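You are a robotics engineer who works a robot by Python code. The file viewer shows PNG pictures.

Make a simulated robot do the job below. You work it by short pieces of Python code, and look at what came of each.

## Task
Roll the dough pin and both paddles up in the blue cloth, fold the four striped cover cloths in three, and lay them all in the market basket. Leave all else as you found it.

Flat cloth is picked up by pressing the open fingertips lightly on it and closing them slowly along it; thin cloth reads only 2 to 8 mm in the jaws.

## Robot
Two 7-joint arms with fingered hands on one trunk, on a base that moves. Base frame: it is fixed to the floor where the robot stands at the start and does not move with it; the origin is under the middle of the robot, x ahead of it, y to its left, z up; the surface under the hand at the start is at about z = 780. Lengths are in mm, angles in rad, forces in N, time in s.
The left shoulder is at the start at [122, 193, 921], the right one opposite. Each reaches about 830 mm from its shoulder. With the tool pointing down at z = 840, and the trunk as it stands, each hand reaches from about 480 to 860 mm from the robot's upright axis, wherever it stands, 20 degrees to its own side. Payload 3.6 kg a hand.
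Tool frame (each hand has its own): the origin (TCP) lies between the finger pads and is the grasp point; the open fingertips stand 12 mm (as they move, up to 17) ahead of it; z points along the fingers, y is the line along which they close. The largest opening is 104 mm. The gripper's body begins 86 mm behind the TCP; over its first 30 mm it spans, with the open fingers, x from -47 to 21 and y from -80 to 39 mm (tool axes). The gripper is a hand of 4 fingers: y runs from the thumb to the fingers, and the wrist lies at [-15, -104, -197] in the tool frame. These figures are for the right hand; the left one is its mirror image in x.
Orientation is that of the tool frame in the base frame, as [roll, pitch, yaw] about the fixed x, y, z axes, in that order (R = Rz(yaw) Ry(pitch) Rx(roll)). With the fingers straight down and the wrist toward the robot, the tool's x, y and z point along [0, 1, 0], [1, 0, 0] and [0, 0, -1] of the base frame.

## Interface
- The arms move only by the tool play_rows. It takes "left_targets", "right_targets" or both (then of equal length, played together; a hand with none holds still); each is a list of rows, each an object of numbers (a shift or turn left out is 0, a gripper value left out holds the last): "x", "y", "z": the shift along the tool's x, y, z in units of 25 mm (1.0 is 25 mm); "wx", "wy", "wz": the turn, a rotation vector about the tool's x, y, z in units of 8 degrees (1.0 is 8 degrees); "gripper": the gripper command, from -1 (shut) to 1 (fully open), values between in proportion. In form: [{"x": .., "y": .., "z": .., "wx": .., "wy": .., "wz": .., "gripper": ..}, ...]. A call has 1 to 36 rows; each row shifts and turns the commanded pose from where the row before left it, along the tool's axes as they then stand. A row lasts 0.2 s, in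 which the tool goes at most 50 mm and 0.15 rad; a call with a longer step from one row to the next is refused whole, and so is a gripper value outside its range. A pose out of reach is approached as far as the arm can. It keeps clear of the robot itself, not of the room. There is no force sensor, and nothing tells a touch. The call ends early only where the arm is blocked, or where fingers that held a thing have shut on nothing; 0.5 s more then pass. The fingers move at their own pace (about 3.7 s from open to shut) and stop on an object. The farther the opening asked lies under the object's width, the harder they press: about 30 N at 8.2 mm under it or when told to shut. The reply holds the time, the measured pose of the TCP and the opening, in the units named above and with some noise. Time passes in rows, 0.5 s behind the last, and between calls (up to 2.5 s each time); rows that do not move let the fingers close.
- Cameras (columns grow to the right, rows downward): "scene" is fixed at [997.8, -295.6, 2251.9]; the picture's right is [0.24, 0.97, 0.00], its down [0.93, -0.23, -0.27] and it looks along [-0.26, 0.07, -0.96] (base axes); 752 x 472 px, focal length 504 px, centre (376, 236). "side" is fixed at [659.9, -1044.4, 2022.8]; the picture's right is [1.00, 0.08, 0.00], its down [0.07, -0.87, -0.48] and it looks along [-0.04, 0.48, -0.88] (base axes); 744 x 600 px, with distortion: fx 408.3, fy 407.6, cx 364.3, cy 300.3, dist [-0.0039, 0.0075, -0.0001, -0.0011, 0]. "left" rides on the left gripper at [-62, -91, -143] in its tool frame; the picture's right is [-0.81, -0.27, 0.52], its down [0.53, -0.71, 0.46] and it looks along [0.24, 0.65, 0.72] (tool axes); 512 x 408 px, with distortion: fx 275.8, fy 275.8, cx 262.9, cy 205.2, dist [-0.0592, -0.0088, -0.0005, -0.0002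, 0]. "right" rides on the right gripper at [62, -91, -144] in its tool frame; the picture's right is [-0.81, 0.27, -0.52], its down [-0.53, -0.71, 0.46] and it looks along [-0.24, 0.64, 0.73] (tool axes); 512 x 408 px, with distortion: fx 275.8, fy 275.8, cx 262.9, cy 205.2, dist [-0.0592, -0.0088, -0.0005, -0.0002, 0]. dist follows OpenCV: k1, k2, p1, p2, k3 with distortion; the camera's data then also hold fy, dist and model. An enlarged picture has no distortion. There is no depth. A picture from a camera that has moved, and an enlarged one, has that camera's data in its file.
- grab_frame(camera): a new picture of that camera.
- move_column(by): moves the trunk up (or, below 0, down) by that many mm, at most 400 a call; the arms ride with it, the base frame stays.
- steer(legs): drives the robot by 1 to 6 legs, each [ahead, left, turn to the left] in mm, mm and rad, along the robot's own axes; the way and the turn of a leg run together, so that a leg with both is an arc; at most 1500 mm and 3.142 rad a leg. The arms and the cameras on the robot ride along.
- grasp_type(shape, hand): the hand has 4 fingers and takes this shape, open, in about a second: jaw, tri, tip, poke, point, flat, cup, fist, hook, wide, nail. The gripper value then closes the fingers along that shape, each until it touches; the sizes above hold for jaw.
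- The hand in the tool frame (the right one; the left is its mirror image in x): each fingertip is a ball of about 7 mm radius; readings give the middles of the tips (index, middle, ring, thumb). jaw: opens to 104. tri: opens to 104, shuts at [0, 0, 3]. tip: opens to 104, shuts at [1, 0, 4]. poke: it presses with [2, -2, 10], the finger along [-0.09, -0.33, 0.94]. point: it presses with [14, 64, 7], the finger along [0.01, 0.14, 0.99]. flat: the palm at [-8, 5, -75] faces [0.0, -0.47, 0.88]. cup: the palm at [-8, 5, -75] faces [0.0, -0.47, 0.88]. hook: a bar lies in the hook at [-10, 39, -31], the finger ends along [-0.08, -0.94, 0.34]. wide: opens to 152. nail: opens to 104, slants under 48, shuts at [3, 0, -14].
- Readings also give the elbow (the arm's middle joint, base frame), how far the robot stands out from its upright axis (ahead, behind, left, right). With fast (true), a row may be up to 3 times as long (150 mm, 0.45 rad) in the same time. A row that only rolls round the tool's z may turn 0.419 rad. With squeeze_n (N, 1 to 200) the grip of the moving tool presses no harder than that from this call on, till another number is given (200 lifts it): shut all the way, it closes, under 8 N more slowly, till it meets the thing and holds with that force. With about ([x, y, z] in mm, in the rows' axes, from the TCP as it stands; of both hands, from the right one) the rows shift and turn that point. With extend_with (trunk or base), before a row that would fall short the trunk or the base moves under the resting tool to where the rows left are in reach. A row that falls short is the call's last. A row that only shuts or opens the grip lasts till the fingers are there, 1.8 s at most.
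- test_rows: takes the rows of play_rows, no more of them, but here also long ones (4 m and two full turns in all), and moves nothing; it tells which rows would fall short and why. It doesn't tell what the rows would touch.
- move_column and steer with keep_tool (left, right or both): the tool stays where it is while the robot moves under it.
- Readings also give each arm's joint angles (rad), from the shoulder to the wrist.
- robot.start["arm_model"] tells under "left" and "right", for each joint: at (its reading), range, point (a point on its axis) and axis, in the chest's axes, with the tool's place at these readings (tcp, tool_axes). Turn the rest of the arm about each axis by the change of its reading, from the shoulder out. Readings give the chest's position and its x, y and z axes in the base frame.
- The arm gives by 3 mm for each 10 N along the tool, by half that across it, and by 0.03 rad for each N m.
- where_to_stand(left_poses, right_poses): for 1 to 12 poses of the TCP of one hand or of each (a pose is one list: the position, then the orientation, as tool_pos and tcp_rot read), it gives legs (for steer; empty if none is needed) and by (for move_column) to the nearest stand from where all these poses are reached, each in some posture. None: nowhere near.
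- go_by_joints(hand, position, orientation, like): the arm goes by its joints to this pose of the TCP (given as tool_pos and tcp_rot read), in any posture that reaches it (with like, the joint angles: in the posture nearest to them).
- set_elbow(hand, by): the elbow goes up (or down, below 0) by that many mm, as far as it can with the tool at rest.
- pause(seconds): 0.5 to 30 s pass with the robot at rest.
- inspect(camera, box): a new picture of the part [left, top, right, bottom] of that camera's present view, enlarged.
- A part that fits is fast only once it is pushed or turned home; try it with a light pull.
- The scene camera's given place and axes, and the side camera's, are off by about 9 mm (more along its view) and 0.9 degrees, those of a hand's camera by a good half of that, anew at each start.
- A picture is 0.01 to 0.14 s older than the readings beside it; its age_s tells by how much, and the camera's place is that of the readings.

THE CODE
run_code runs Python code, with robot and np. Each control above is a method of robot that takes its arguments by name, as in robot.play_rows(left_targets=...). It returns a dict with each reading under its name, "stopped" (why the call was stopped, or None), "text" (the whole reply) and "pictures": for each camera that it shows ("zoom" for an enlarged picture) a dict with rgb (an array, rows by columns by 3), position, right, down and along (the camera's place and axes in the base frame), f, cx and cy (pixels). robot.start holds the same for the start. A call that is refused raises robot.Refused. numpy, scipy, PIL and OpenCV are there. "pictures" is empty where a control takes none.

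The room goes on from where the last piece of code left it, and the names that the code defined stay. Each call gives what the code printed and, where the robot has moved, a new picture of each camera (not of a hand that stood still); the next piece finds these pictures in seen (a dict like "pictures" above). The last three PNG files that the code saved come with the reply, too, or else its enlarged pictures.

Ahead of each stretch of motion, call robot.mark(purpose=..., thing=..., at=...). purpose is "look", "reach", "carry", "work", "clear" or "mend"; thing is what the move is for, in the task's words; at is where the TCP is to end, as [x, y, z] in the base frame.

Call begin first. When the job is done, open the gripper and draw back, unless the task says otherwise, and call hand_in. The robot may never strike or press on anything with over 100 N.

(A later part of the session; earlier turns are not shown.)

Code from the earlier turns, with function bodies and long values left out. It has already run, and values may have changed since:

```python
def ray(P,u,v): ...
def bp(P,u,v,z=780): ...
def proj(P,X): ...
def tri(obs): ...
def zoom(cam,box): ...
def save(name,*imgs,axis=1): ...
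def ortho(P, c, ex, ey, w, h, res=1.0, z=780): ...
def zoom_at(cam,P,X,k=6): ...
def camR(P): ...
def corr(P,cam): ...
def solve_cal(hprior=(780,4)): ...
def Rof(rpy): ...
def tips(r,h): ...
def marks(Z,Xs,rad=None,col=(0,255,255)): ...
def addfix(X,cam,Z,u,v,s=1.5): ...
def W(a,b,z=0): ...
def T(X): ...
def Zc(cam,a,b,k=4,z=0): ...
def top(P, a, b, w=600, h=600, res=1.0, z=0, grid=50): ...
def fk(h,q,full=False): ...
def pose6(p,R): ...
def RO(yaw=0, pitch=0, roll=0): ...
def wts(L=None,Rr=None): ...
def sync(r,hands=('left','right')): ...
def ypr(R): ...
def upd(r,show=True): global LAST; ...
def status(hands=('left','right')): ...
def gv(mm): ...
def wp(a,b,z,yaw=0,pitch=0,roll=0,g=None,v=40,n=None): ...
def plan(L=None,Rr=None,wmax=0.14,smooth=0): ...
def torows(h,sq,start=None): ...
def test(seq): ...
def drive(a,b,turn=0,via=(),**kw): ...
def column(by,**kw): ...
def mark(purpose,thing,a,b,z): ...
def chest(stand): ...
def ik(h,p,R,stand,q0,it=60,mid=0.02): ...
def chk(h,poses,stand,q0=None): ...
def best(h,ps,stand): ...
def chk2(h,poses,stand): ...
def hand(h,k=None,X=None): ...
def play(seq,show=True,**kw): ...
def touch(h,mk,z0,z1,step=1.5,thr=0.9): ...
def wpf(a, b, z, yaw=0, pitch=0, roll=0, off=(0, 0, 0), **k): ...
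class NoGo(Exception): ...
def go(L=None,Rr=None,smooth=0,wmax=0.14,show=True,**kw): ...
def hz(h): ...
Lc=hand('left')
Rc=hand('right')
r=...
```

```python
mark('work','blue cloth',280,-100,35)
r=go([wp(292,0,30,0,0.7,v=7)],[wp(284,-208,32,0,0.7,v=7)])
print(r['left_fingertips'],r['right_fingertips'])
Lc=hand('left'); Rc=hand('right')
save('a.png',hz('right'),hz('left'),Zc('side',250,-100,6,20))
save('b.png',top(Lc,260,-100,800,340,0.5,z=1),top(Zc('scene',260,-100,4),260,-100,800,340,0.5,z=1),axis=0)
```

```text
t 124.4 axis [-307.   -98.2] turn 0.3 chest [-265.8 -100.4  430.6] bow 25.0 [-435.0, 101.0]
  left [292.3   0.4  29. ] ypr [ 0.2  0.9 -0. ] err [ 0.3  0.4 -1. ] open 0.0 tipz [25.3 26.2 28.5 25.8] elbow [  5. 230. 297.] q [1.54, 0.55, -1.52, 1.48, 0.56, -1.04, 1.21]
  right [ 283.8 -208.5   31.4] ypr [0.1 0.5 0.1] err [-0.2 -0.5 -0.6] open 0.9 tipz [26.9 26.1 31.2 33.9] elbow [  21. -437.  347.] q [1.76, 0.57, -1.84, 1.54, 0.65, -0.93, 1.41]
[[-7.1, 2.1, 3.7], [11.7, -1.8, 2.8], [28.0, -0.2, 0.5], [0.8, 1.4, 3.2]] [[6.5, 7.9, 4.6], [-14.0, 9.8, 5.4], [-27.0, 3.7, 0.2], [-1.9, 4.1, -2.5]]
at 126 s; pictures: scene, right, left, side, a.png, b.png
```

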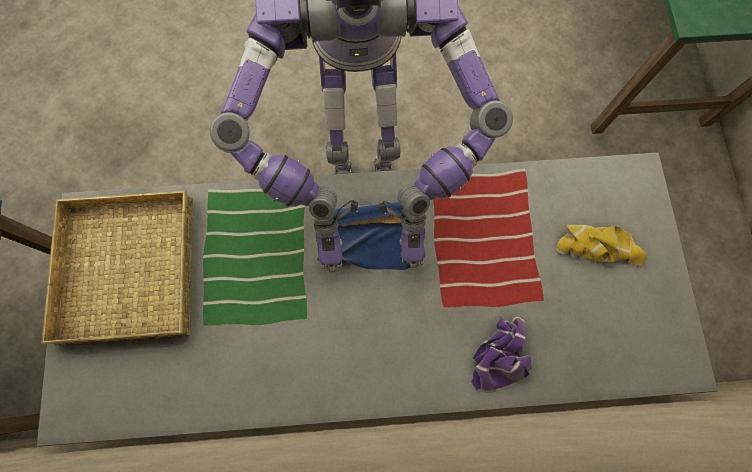

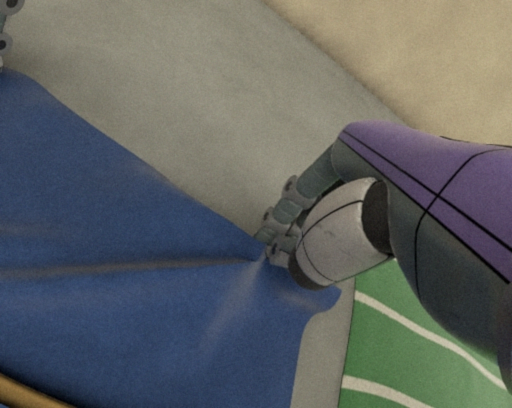

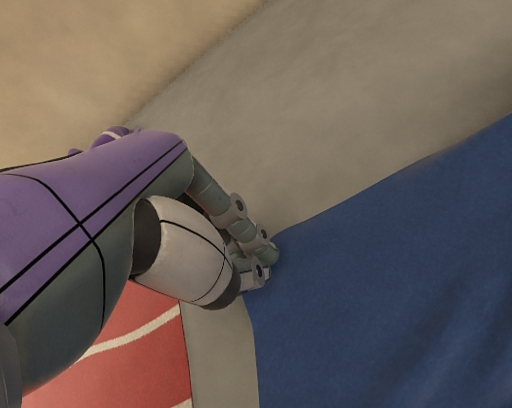

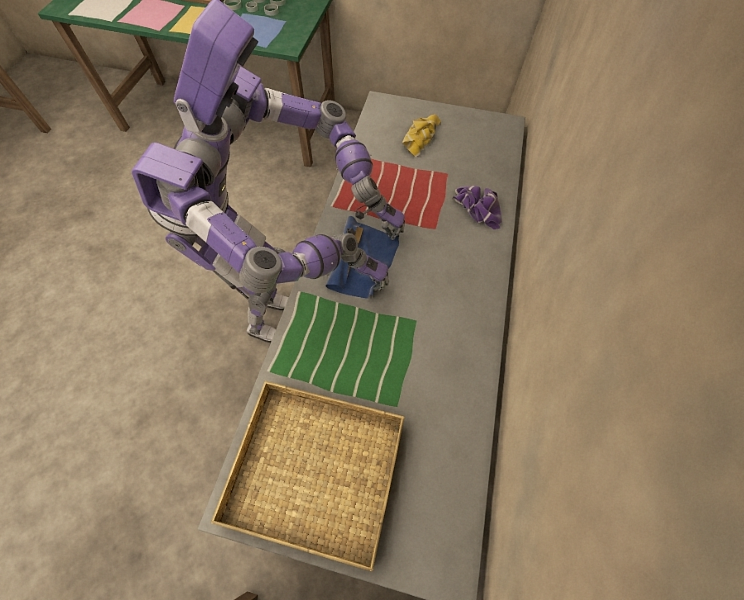

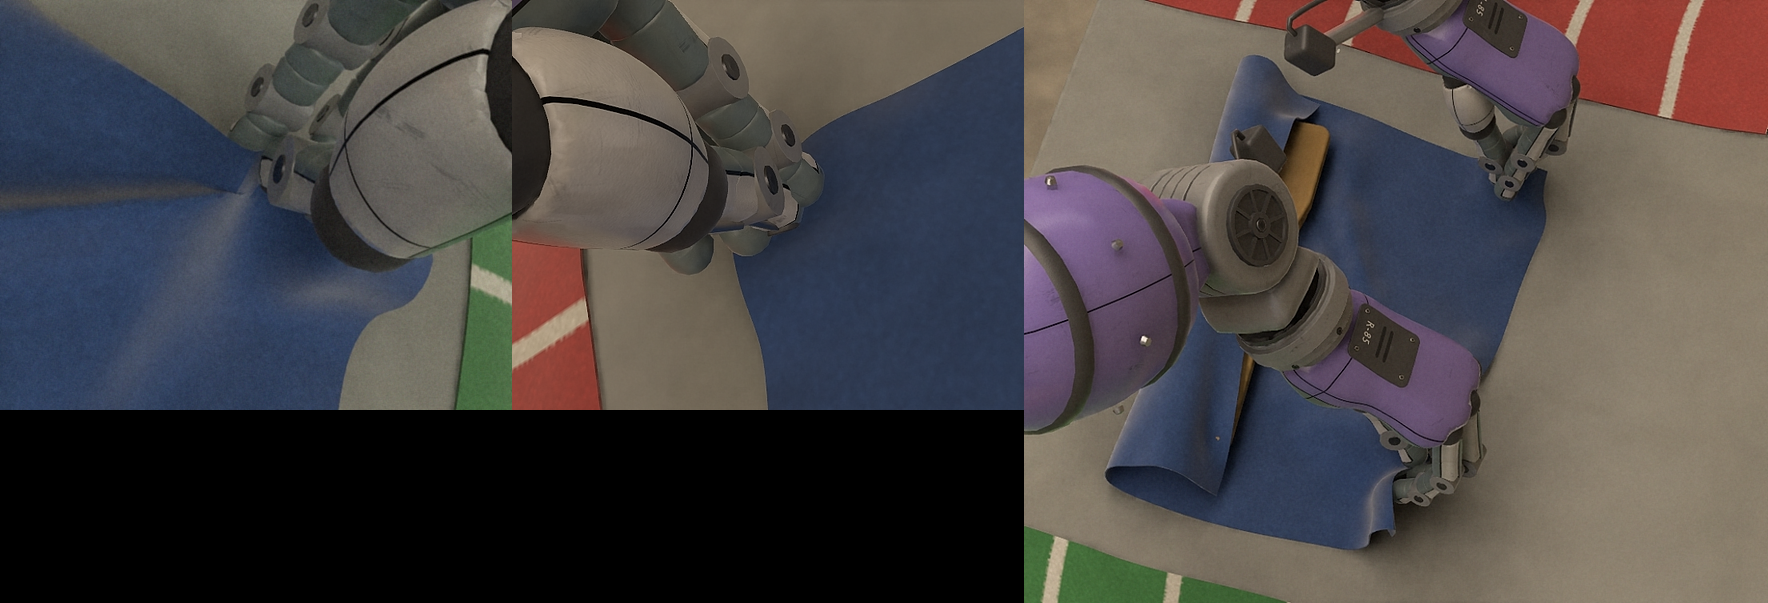

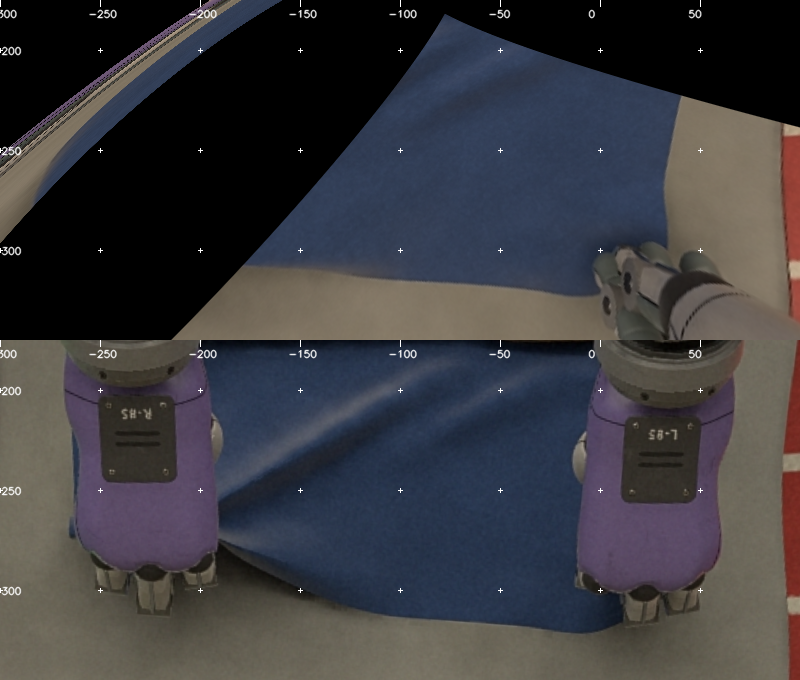

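```python
mark('mend','blue cloth',280,-12,9)
r=go([wp(299,-12,24,0,2.5,g=44,n=4),wp(299,-12,15,0,2.5,v=6),wp(299,-12,7.5,0,2.5,v=3)]); print(r['left_fingertips'])
r=go([wp(289,-12,7.5,0,2.5,g=(44,24),n=5)]); print(r['left_fingertips'])
save('a.png',hz('left'),Zc('side',250,-50,6,20))
```

```text
t 127.8 axis [-307.   -98.2] turn 0.3 chest [-266.8 -100.5  431.6] bow 24.9 [-435.0, 101.0]
  left [299.5 -12.6  11.3] ypr [ 0.1  2.  -0.2] err [ 0.5 -0.6  3.8] open 44.9 tipz [ 8.4  8.1 13.1  7.7] elbow [  7. 213. 289.] q [1.52, 0.49, -1.54, 1.4, 0.51, -0.99, 1.24]
[[-6.4, 29.2, 3.9], [10.8, 28.6, 4.1], [27.7, 28.9, -0.9], [1.1, -29.6, 2.6]]
t 129.2 axis [-307.   -98.3] turn 0.3 chest [-266.4 -100.5  431.5] bow 24.9 [-435.0, 101.0]
  left [290.  -11.8   9.5] ypr [ 0.2  2.5 -0.1] err [1.  0.2 2. ] open 13.6 tipz [6.8 7.5 9.1 9.2] elbow [  4. 219. 286.] q [1.5, 0.51, -1.54, 1.45, 0.47, -1.01, 1.27]
[[-5.3, 9.9, 3.1], [10.5, 13.6, 2.6], [27.1, 10.8, 0.8], [-0.7, -4.9, 0.1]]
at 129 s; pictures: scene, left, side, a.png
```

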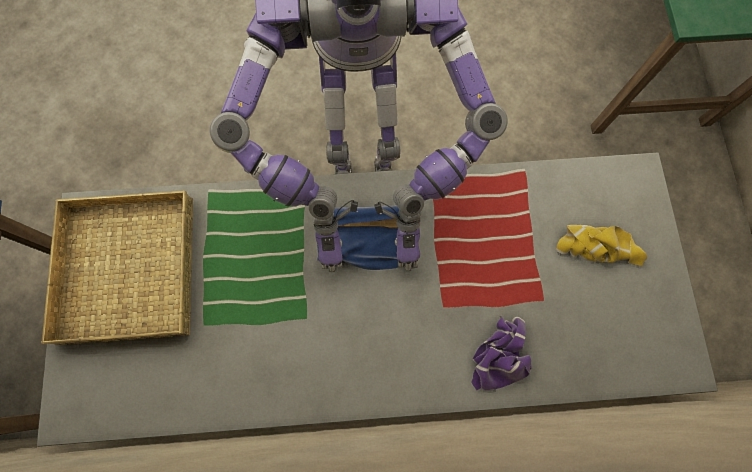

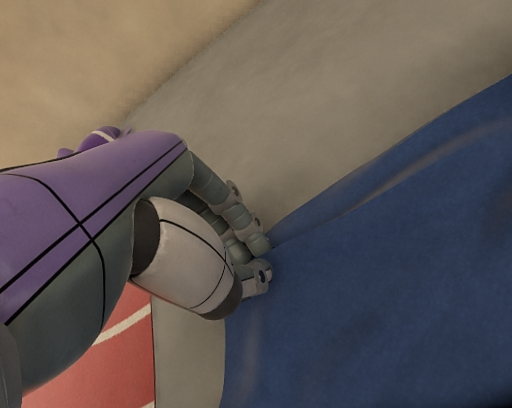

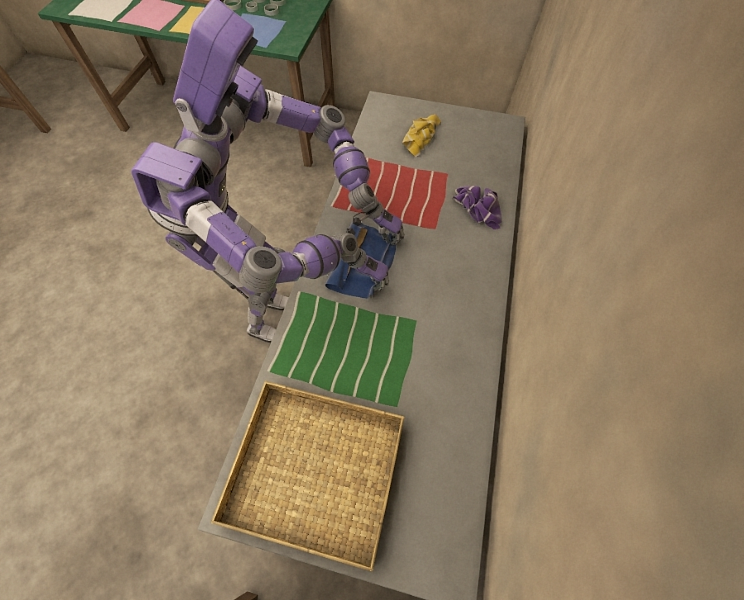

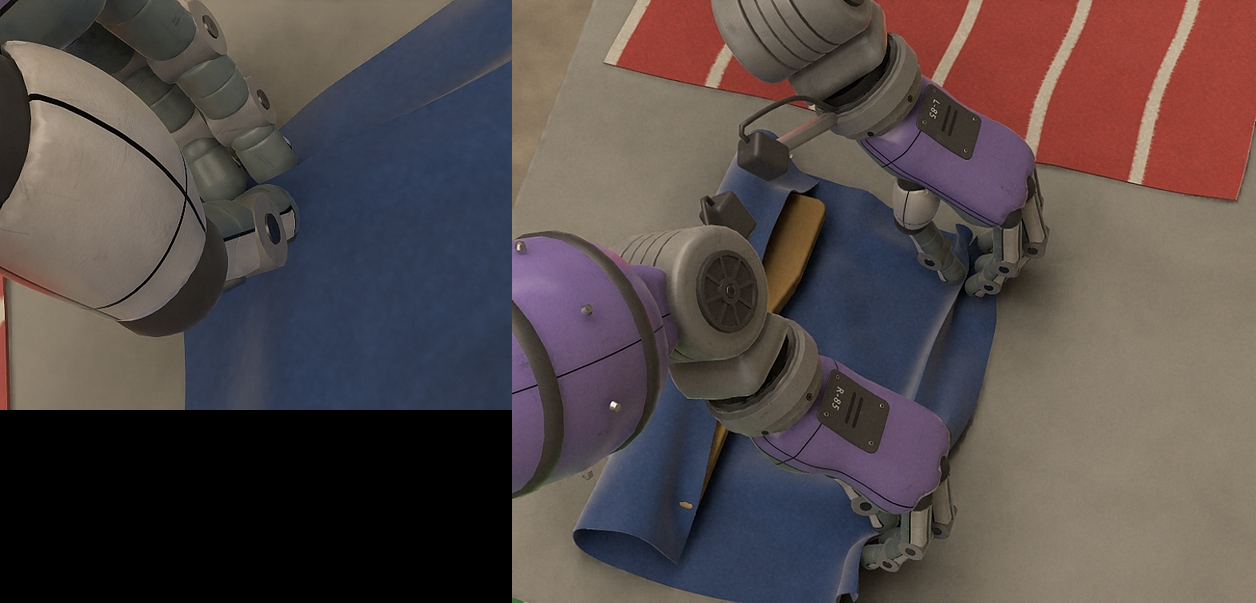

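```python
r=go([wp(288,-12,8.5,0,2.5,g=0,n=4)]); print(r['left_fingertips'])
mark('work','blue cloth',280,-100,35)
r=go([wp(286,-10,32,0,2,v=8)]); print(r['left_fingertips'])
save('a.png',hz('right'),hz('left'),Zc('side',250,-100,6,20))
save('b.png',top(Zc('scene',200,-100,4),200,-100,800,540,0.5,z=20))
```

```text
t 130.9 axis [-307.   -98.2] turn 0.3 chest [-266.5 -100.4  431.5] bow 24.9 [-435.0, 101.0]
  left [288.8 -11.6  10. ] ypr [ 0.1  2.7 -0.1] err [0.8 0.4 1.5] open 3.2 tipz [7.5 7.6 8.9 9. ] elbow [  2. 220. 286.] q [1.5, 0.51, -1.54, 1.46, 0.47, -1.01, 1.28]
[[-6.2, 7.8, 2.9], [10.3, 7.4, 2.7], [27.0, 4.3, 1.2], [-1.0, -5.0, 0.8]]
t 132.0 axis [-307.   -98.2] turn 0.3 chest [-265.9 -100.4  431.5] bow 25.0 [-435.0, 101.0]
  left [286.6  -9.4  31.3] ypr [ 0.1  2.  -0. ] err [ 0.6  0.6 -0.7] open 0.9 tipz [27.7 29.  30.1 30.7] elbow [  4. 228. 295.] q [1.53, 0.54, -1.52, 1.52, 0.51, -1.06, 1.25]
[[-7.1, 7.0, 3.8], [11.2, 6.3, 2.5], [26.3, 1.8, 1.3], [0.0, -2.0, 0.5]]
at 132 s; pictures: scene, left, side, a.png, b.png
```

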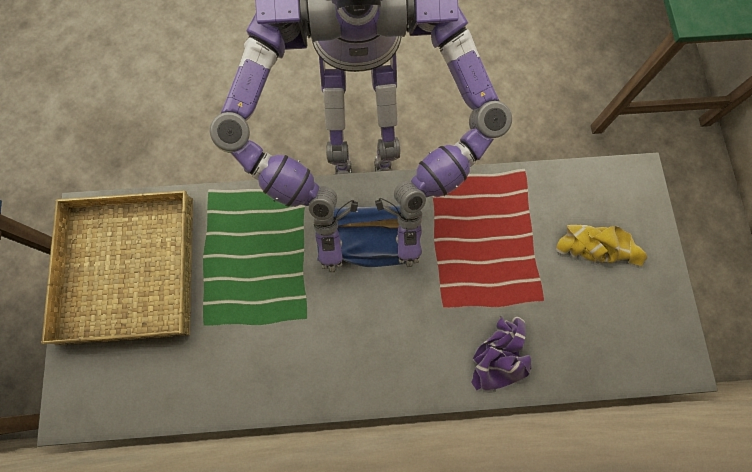

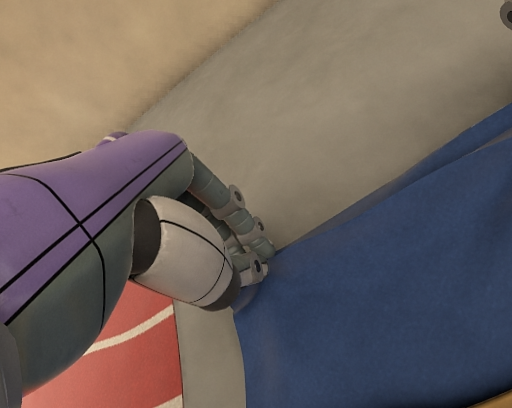

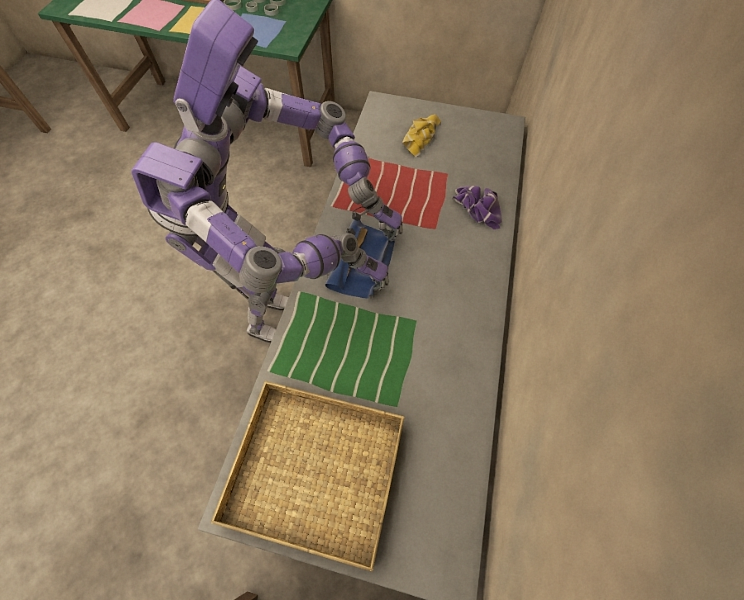

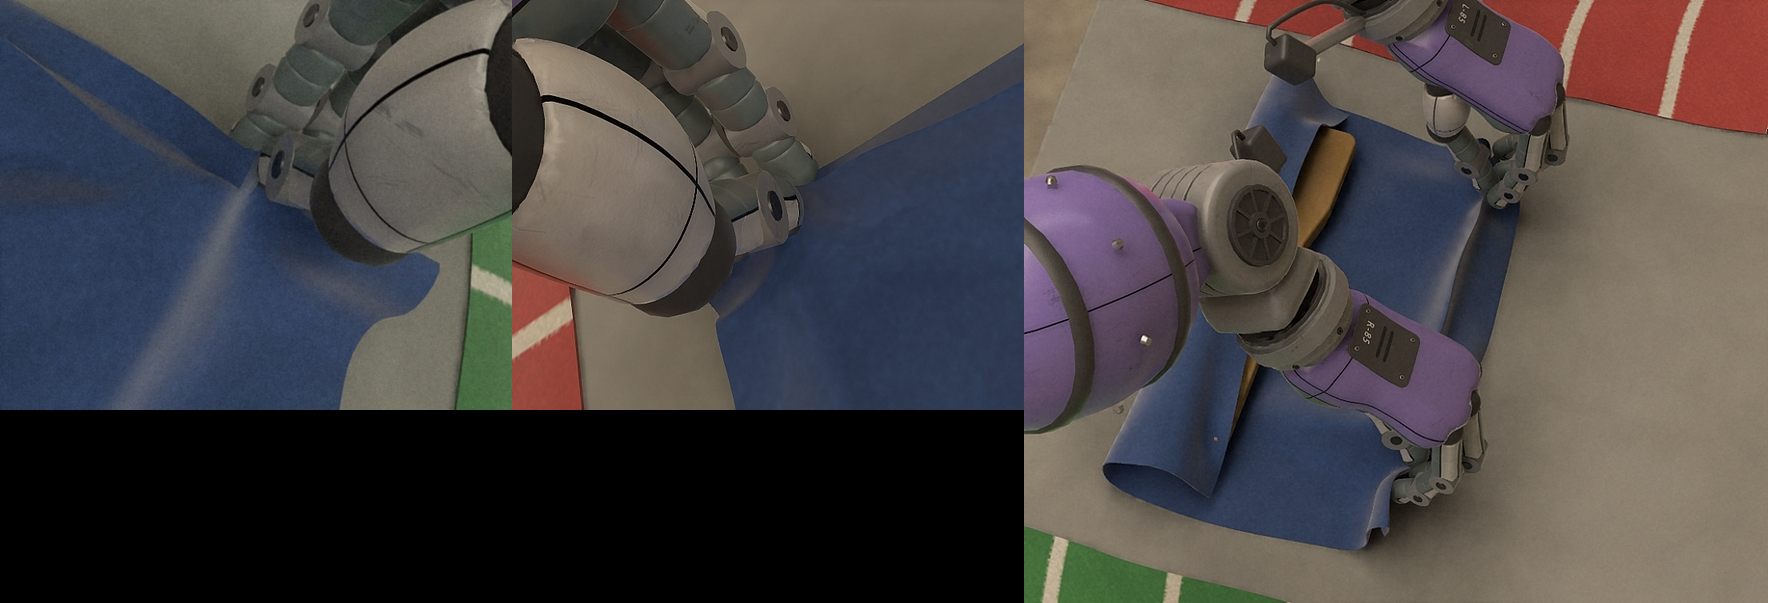

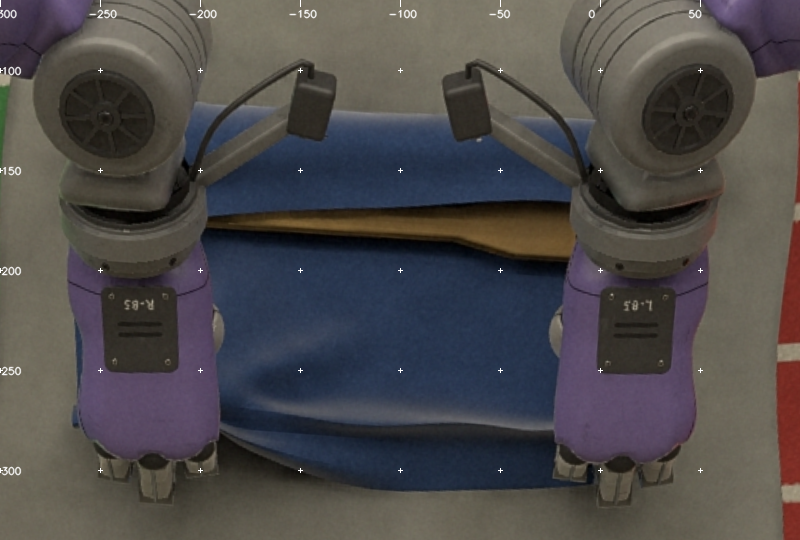

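```python
mark('work','blue cloth',110,-100,42)
oL=(0,0,9); oR=(0,4,9)
def arc(pv,L,ang): return pv[0]+L*np.cos(np.radians(ang)), pv[1]+L*np.sin(np.radians(ang))
Lw=[];Rw=[]
for ang,pit in [(30,3),(50,5),(70,8),(90,12),(110,17),(130,22),(148,28),(162,32)]:
    a,z=arc((195,1),92,ang) if ang<=90 else arc((195,21),72,ang); Lw.append(wpf(a,-6,z,0,pit,off=oL,v=16))
    a,z=arc((177,1),108,ang) if ang<=90 else arc((177,21),88,ang); Rw.append(wpf(a,-208,z,0,pit,off=oR,v=16))
Lw.append(wpf(116,-6,39,0,35,off=oL,v=8)); Rw.append(wpf(92,-208,32,0,35,off=oR,v=8))
r=go(Lw,Rw,smooth=1)
save('a.png',hz('right'),hz('left'),Zc('side',150,-100,6,20))
save('b.png',top(Zc('scene',150,-100,4),150,-100,800,440,0.5,z=20))
```

```text
t 137.3 axis [-307.   -98.2] turn 0.3 chest [-266.3 -100.5  432. ] bow 24.9 [-435.0, 101.0]
  left [110.3  -6.5  46. ] ypr [ 0.2 34.7 -0.2] err [-0.5 -0.5 -0.4] open 0.9 tipz [46.9 47.6 45.5 43.4] elbow [-87. 285. 237.] q [1.18, 0.75, -1.82, 2.18, -0.66, -1.56, 1.81]
  right [  84.2 -208.1   36.5] ypr [-0.  35.2  0.1] err [ 0.6 -0.1 -0.6] open 0.9 tipz [37.3 38.6 38.3 41.3] elbow [ -69. -485.  252.] q [1.3, 0.74, -2.06, 2.21, -0.69, -1.68, 1.95]
at 138 s; pictures: scene, right, left, side, a.png, b.png
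```

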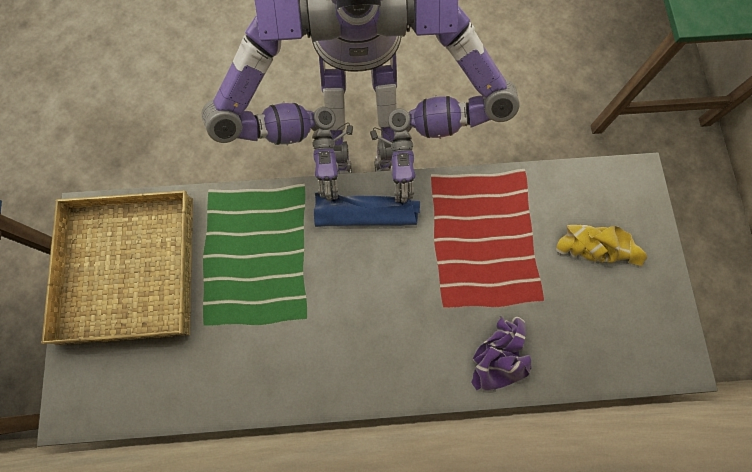

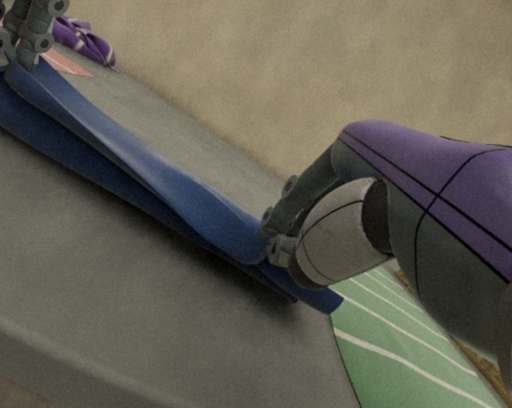

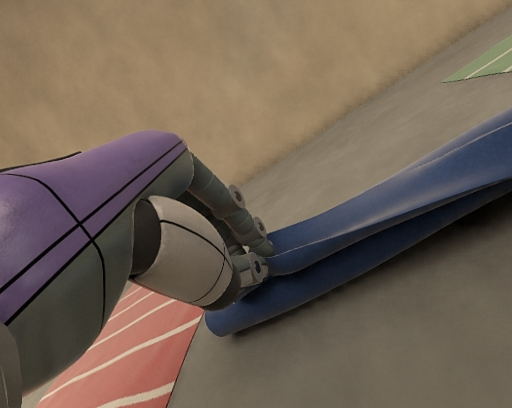

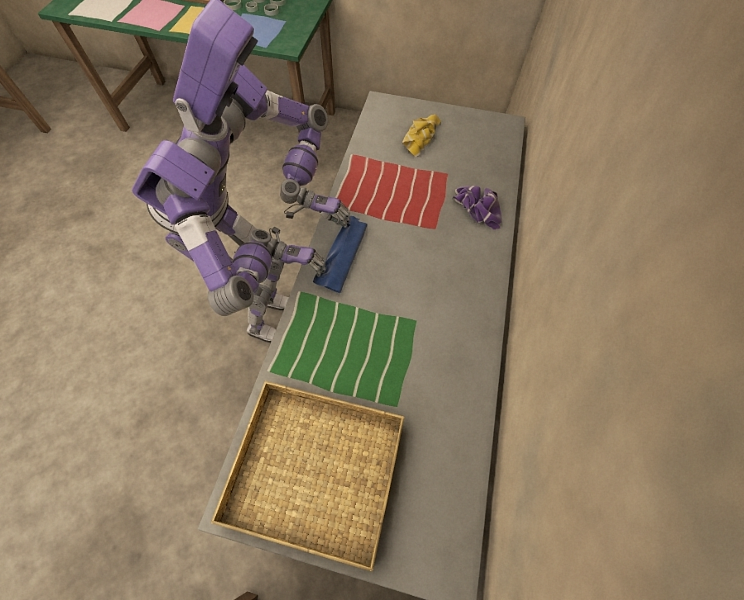

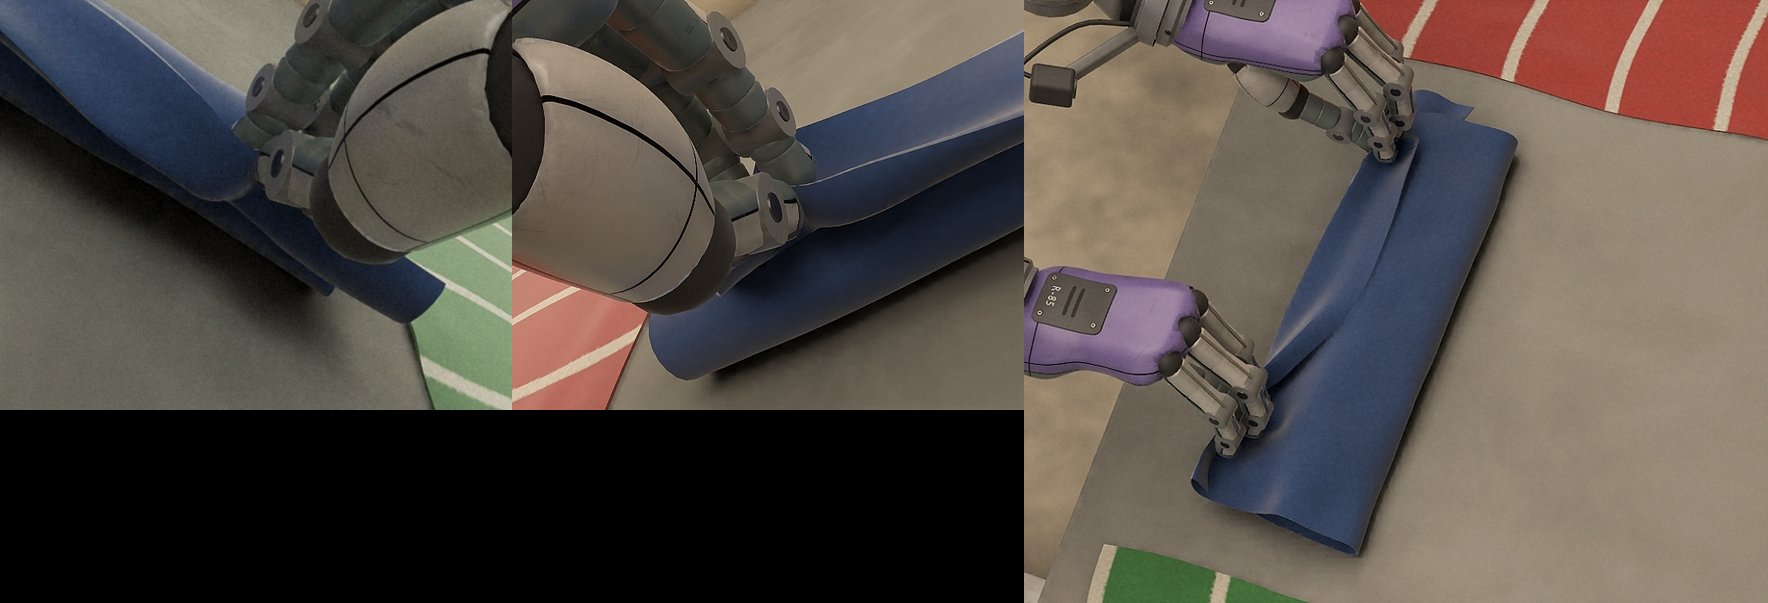

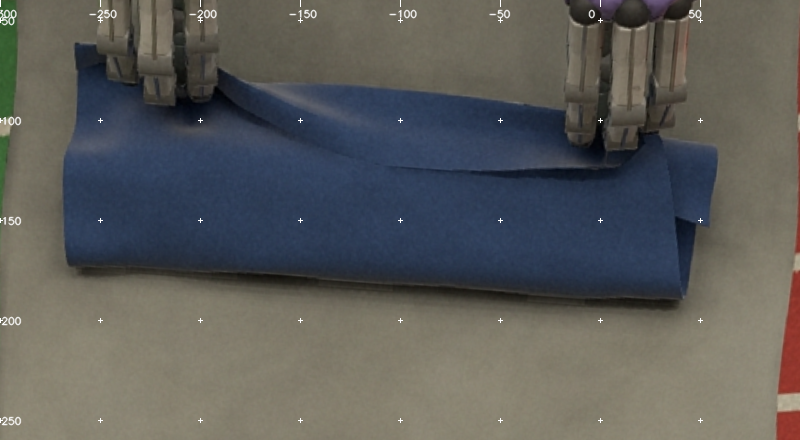

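```python
mark('clear','blue cloth',50,-100,60)
r=go([wp(104,-6,43,0,32,g=20,n=4),wp(70,-4,32,0,25,v=8),wp(50,0,34,0,22,v=10)],[wp(79,-208,34,0,32,g=20,n=4),wp(52,-208,26,0,25,v=8),wp(40,-210,30,0,22,v=10)],smooth=1)
save('a.png',hz('right'),hz('left'),Zc('side',120,-100,6,20))
save('b.png',top(Zc('scene',150,-100,4),150,-100,800,440,0.5,z=20))
```

```text
t 140.9 axis [-307.   -98.3] turn 0.3 chest [-266.1 -100.4  431.5] bow 25.0 [-435.0, 101.0]
  left [50.1  0.1 33.8] ypr [ 0.1 22.2 -0.2] err [ 0.1  0.1 -0.2] open 19.4 tipz [36.9 36.6 40.6 23.8] elbow [-101.  297.  238.] q [1.14, 0.8, -1.82, 2.34, -0.5, -1.61, 1.74]
  right [  40.3 -210.6   29.2] ypr [-0.2 22.1  0.2] err [ 0.3 -0.6 -0.8] open 20.0 tipz [32.  32.  35.9 19.4] elbow [ -76. -497.  258.] q [1.3, 0.79, -2.04, 2.36, -0.48, -1.67, 1.89]
at 141 s; pictures: scene, right, left, side, a.png, b.png
```

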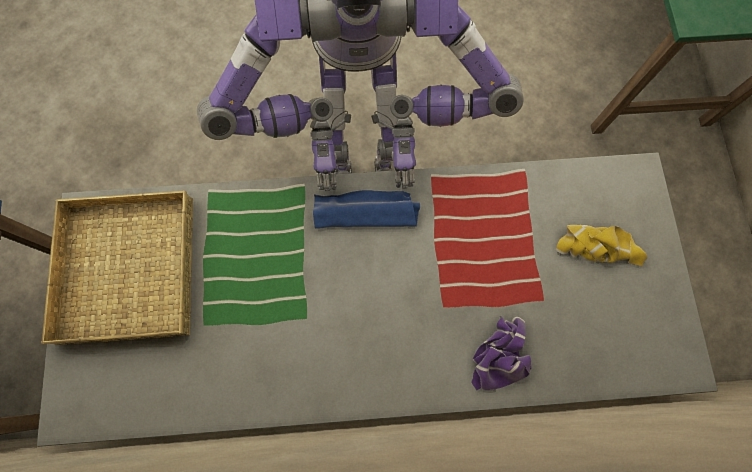

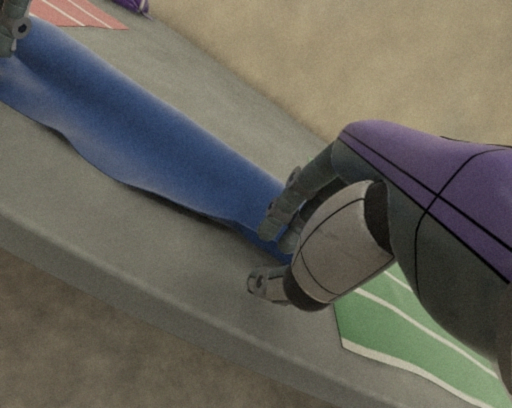

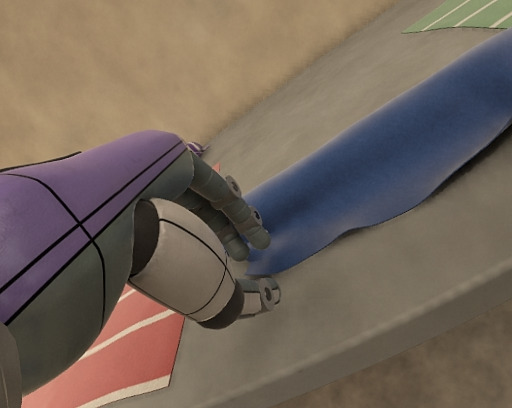

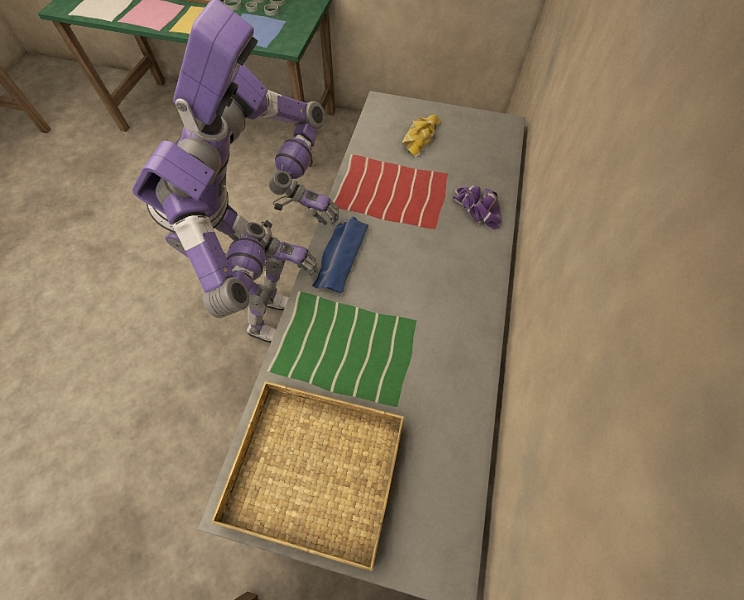

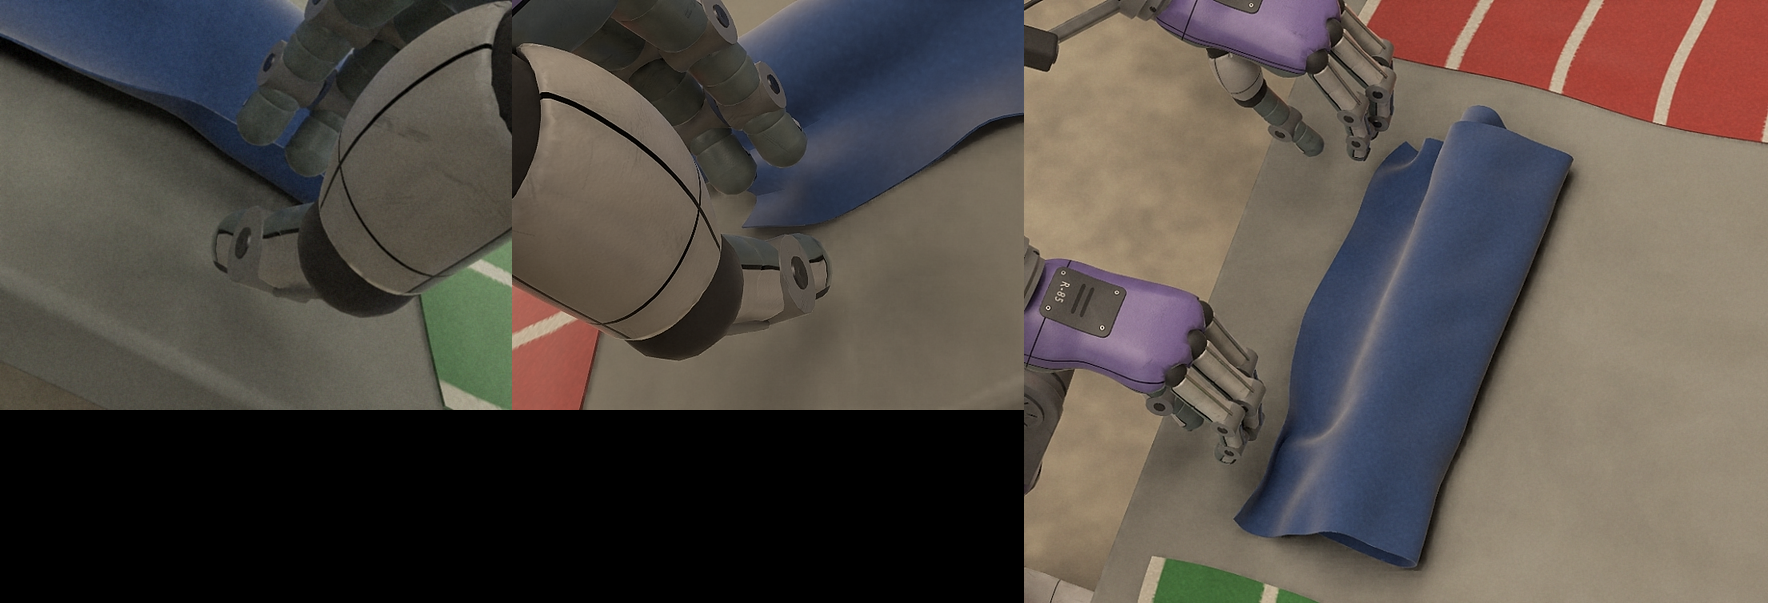

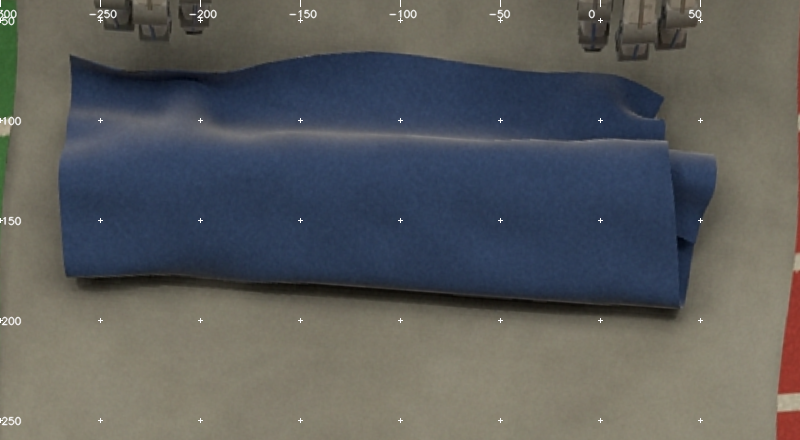

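```python
mark('reach','blue cloth roll',145,-103,14)
r=go([wp(85,-8,62,-2,12,g=100,v=20),wp(148,-14,62,-2,0,v=25),wp(148,-14,30,-2,-1,v=14),wp(148,-14,15,-2,-1,v=7)],
     [wp(80,-202,62,-2,12,g=98,v=20),wp(141,-194,62,-2,0,v=25),wp(141,-194,30,-2,-1,v=14),wp(141,-194,15,-2,-1,v=7)],smooth=1)
print(r['left_fingertips'],r['right_fingertips'])
save('a.png',hz('right'),hz('left'),Zc('side',120,-100,6,20))
```

```text
t 143.6 axis [-307.   -98.2] turn 0.3 chest [-266.  -100.4  431.4] bow 25.0 [-435.0, 101.0]
  left [147.7 -14.3  14.6] ypr [-2.  -0.8  0.2] err [-0.3 -0.3 -0.4] open 97.7 tipz [11.6  9.8 13.8 12.9] elbow [-37. 273. 278.] q [1.41, 0.71, -1.59, 2.0, 0.34, -1.29, 1.46]
  right [ 141.6 -194.5   14.2] ypr [-2. -1.  0.] err [ 0.6 -0.5 -0.8] open 96.3 tipz [ 8.9  9.2 11.8 13.3] elbow [ -26. -475.  297.] q [1.51, 0.71, -1.73, 2.03, 0.35, -1.31, 1.62]
[[-5.7, 56.2, 2.2], [11.1, 57.0, 4.1], [27.7, 56.9, 0.1], [0.4, -57.9, 2.5]] [[6.1, 56.1, 4.3], [-10.9, 55.9, 4.0], [-27.6, 55.6, 1.4], [0.7, -56.8, 1.9]]
at 144 s; pictures: scene, right, left, side, a.png
```

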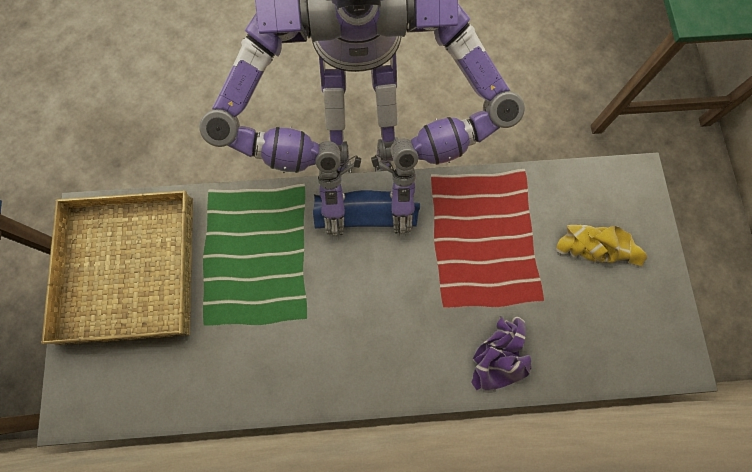

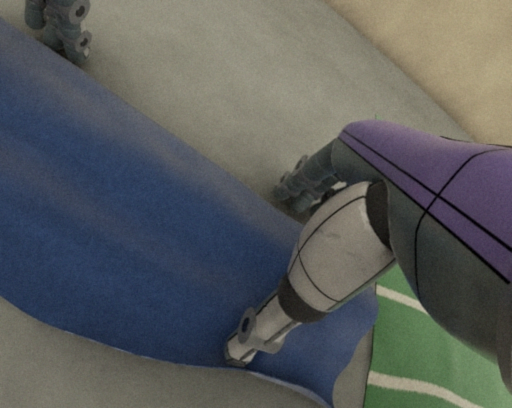

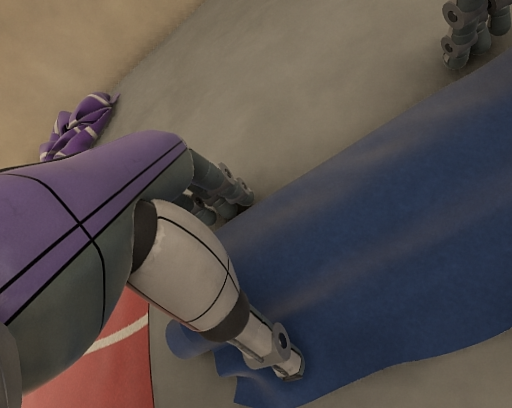

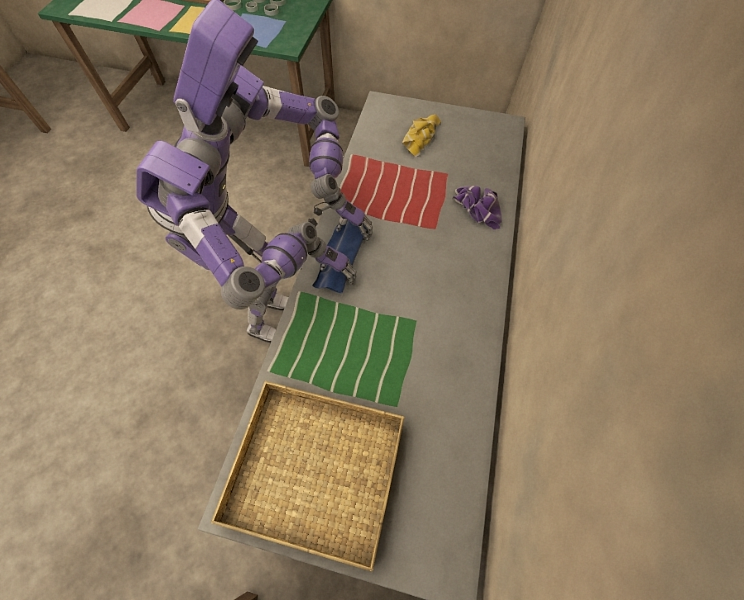

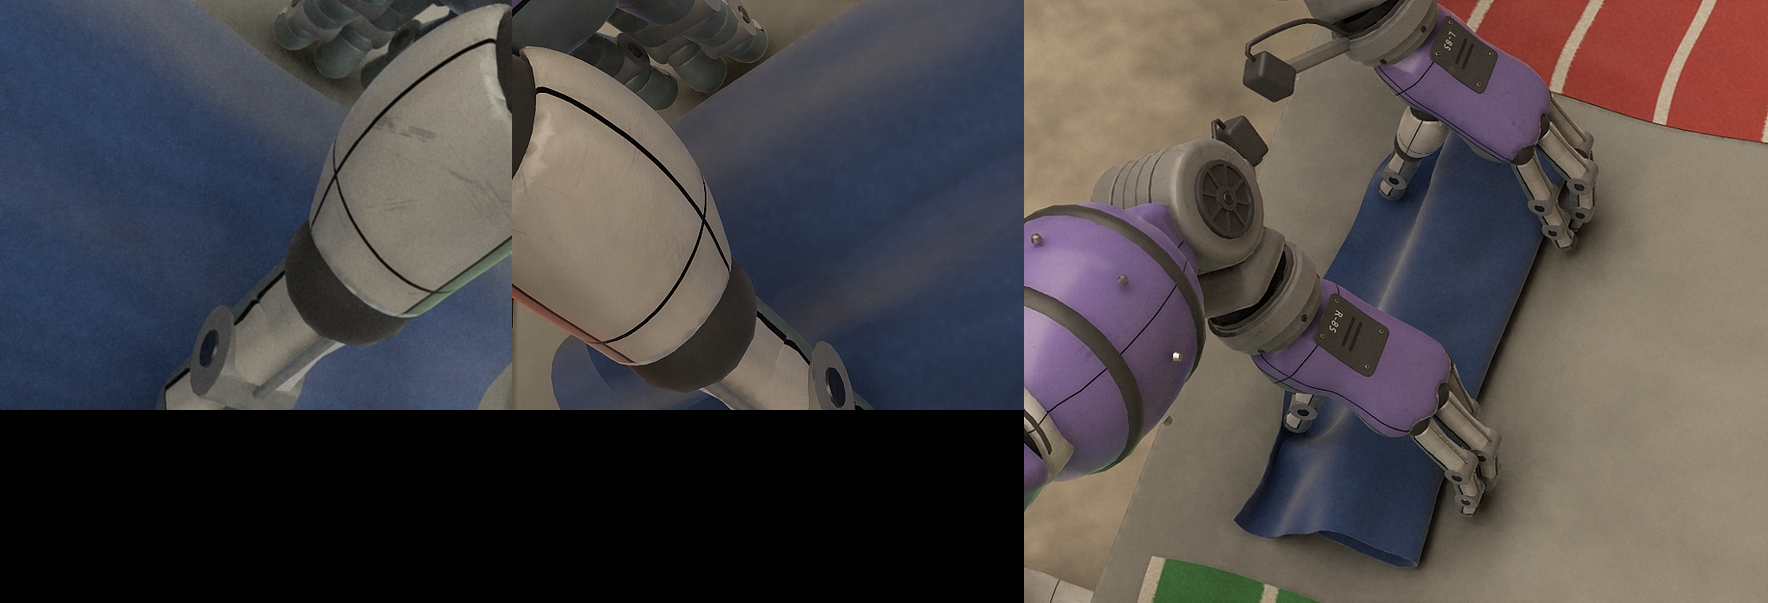

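```python
r=go([wp(148,-14,14.5,-2,-1,g=(96,50),n=10),wp(148,-14,14.5,-2,-1,g=30,n=3)],[wp(143,-194,14.5,-2,-1,g=(96,45),n=10),wp(143,-194,14.5,-2,-1,g=25,n=3)],squeeze_n=9)
print(r['left_fingertips'],r['right_fingertips'])
save('a.png',Zc('side',120,-100,6,20),top(Zc('scene',150,-100,4),150,-100,800,440,0.5,z=20))
```

```text
t 150.2 axis [-307.   -98.2] turn 0.3 chest [-266.  -100.4  431.4] bow 25.0 [-435.0, 101.0]
  left [148.  -13.9  14.3] ypr [-2.  -0.7  0.2] err [ 0.   0.1 -0.2] open 63.5 tipz [ 8.8 11.  14.1 11.6] elbow [-38. 273. 278.] q [1.4, 0.71, -1.59, 2.0, 0.34, -1.29, 1.46]
  right [ 142.4 -195.    14.1] ypr [-2.  -1.1  0. ] err [-0.6 -1.  -0.4] open 49.9 tipz [ 9.2  9.5 14.  11.3] elbow [ -26. -475.  298.] q [1.51, 0.71, -1.73, 2.03, 0.36, -1.31, 1.62]
[[-5.8, 41.0, 5.0], [11.4, 39.4, 2.8], [27.7, 39.3, -0.2], [-1.9, -37.2, 3.2]] [[6.5, 33.3, 4.3], [-10.0, 32.8, 4.0], [-28.4, 30.8, -0.5], [-0.9, -31.8, 3.4]]
at 150 s; pictures: scene, right, left, side, a.png
```

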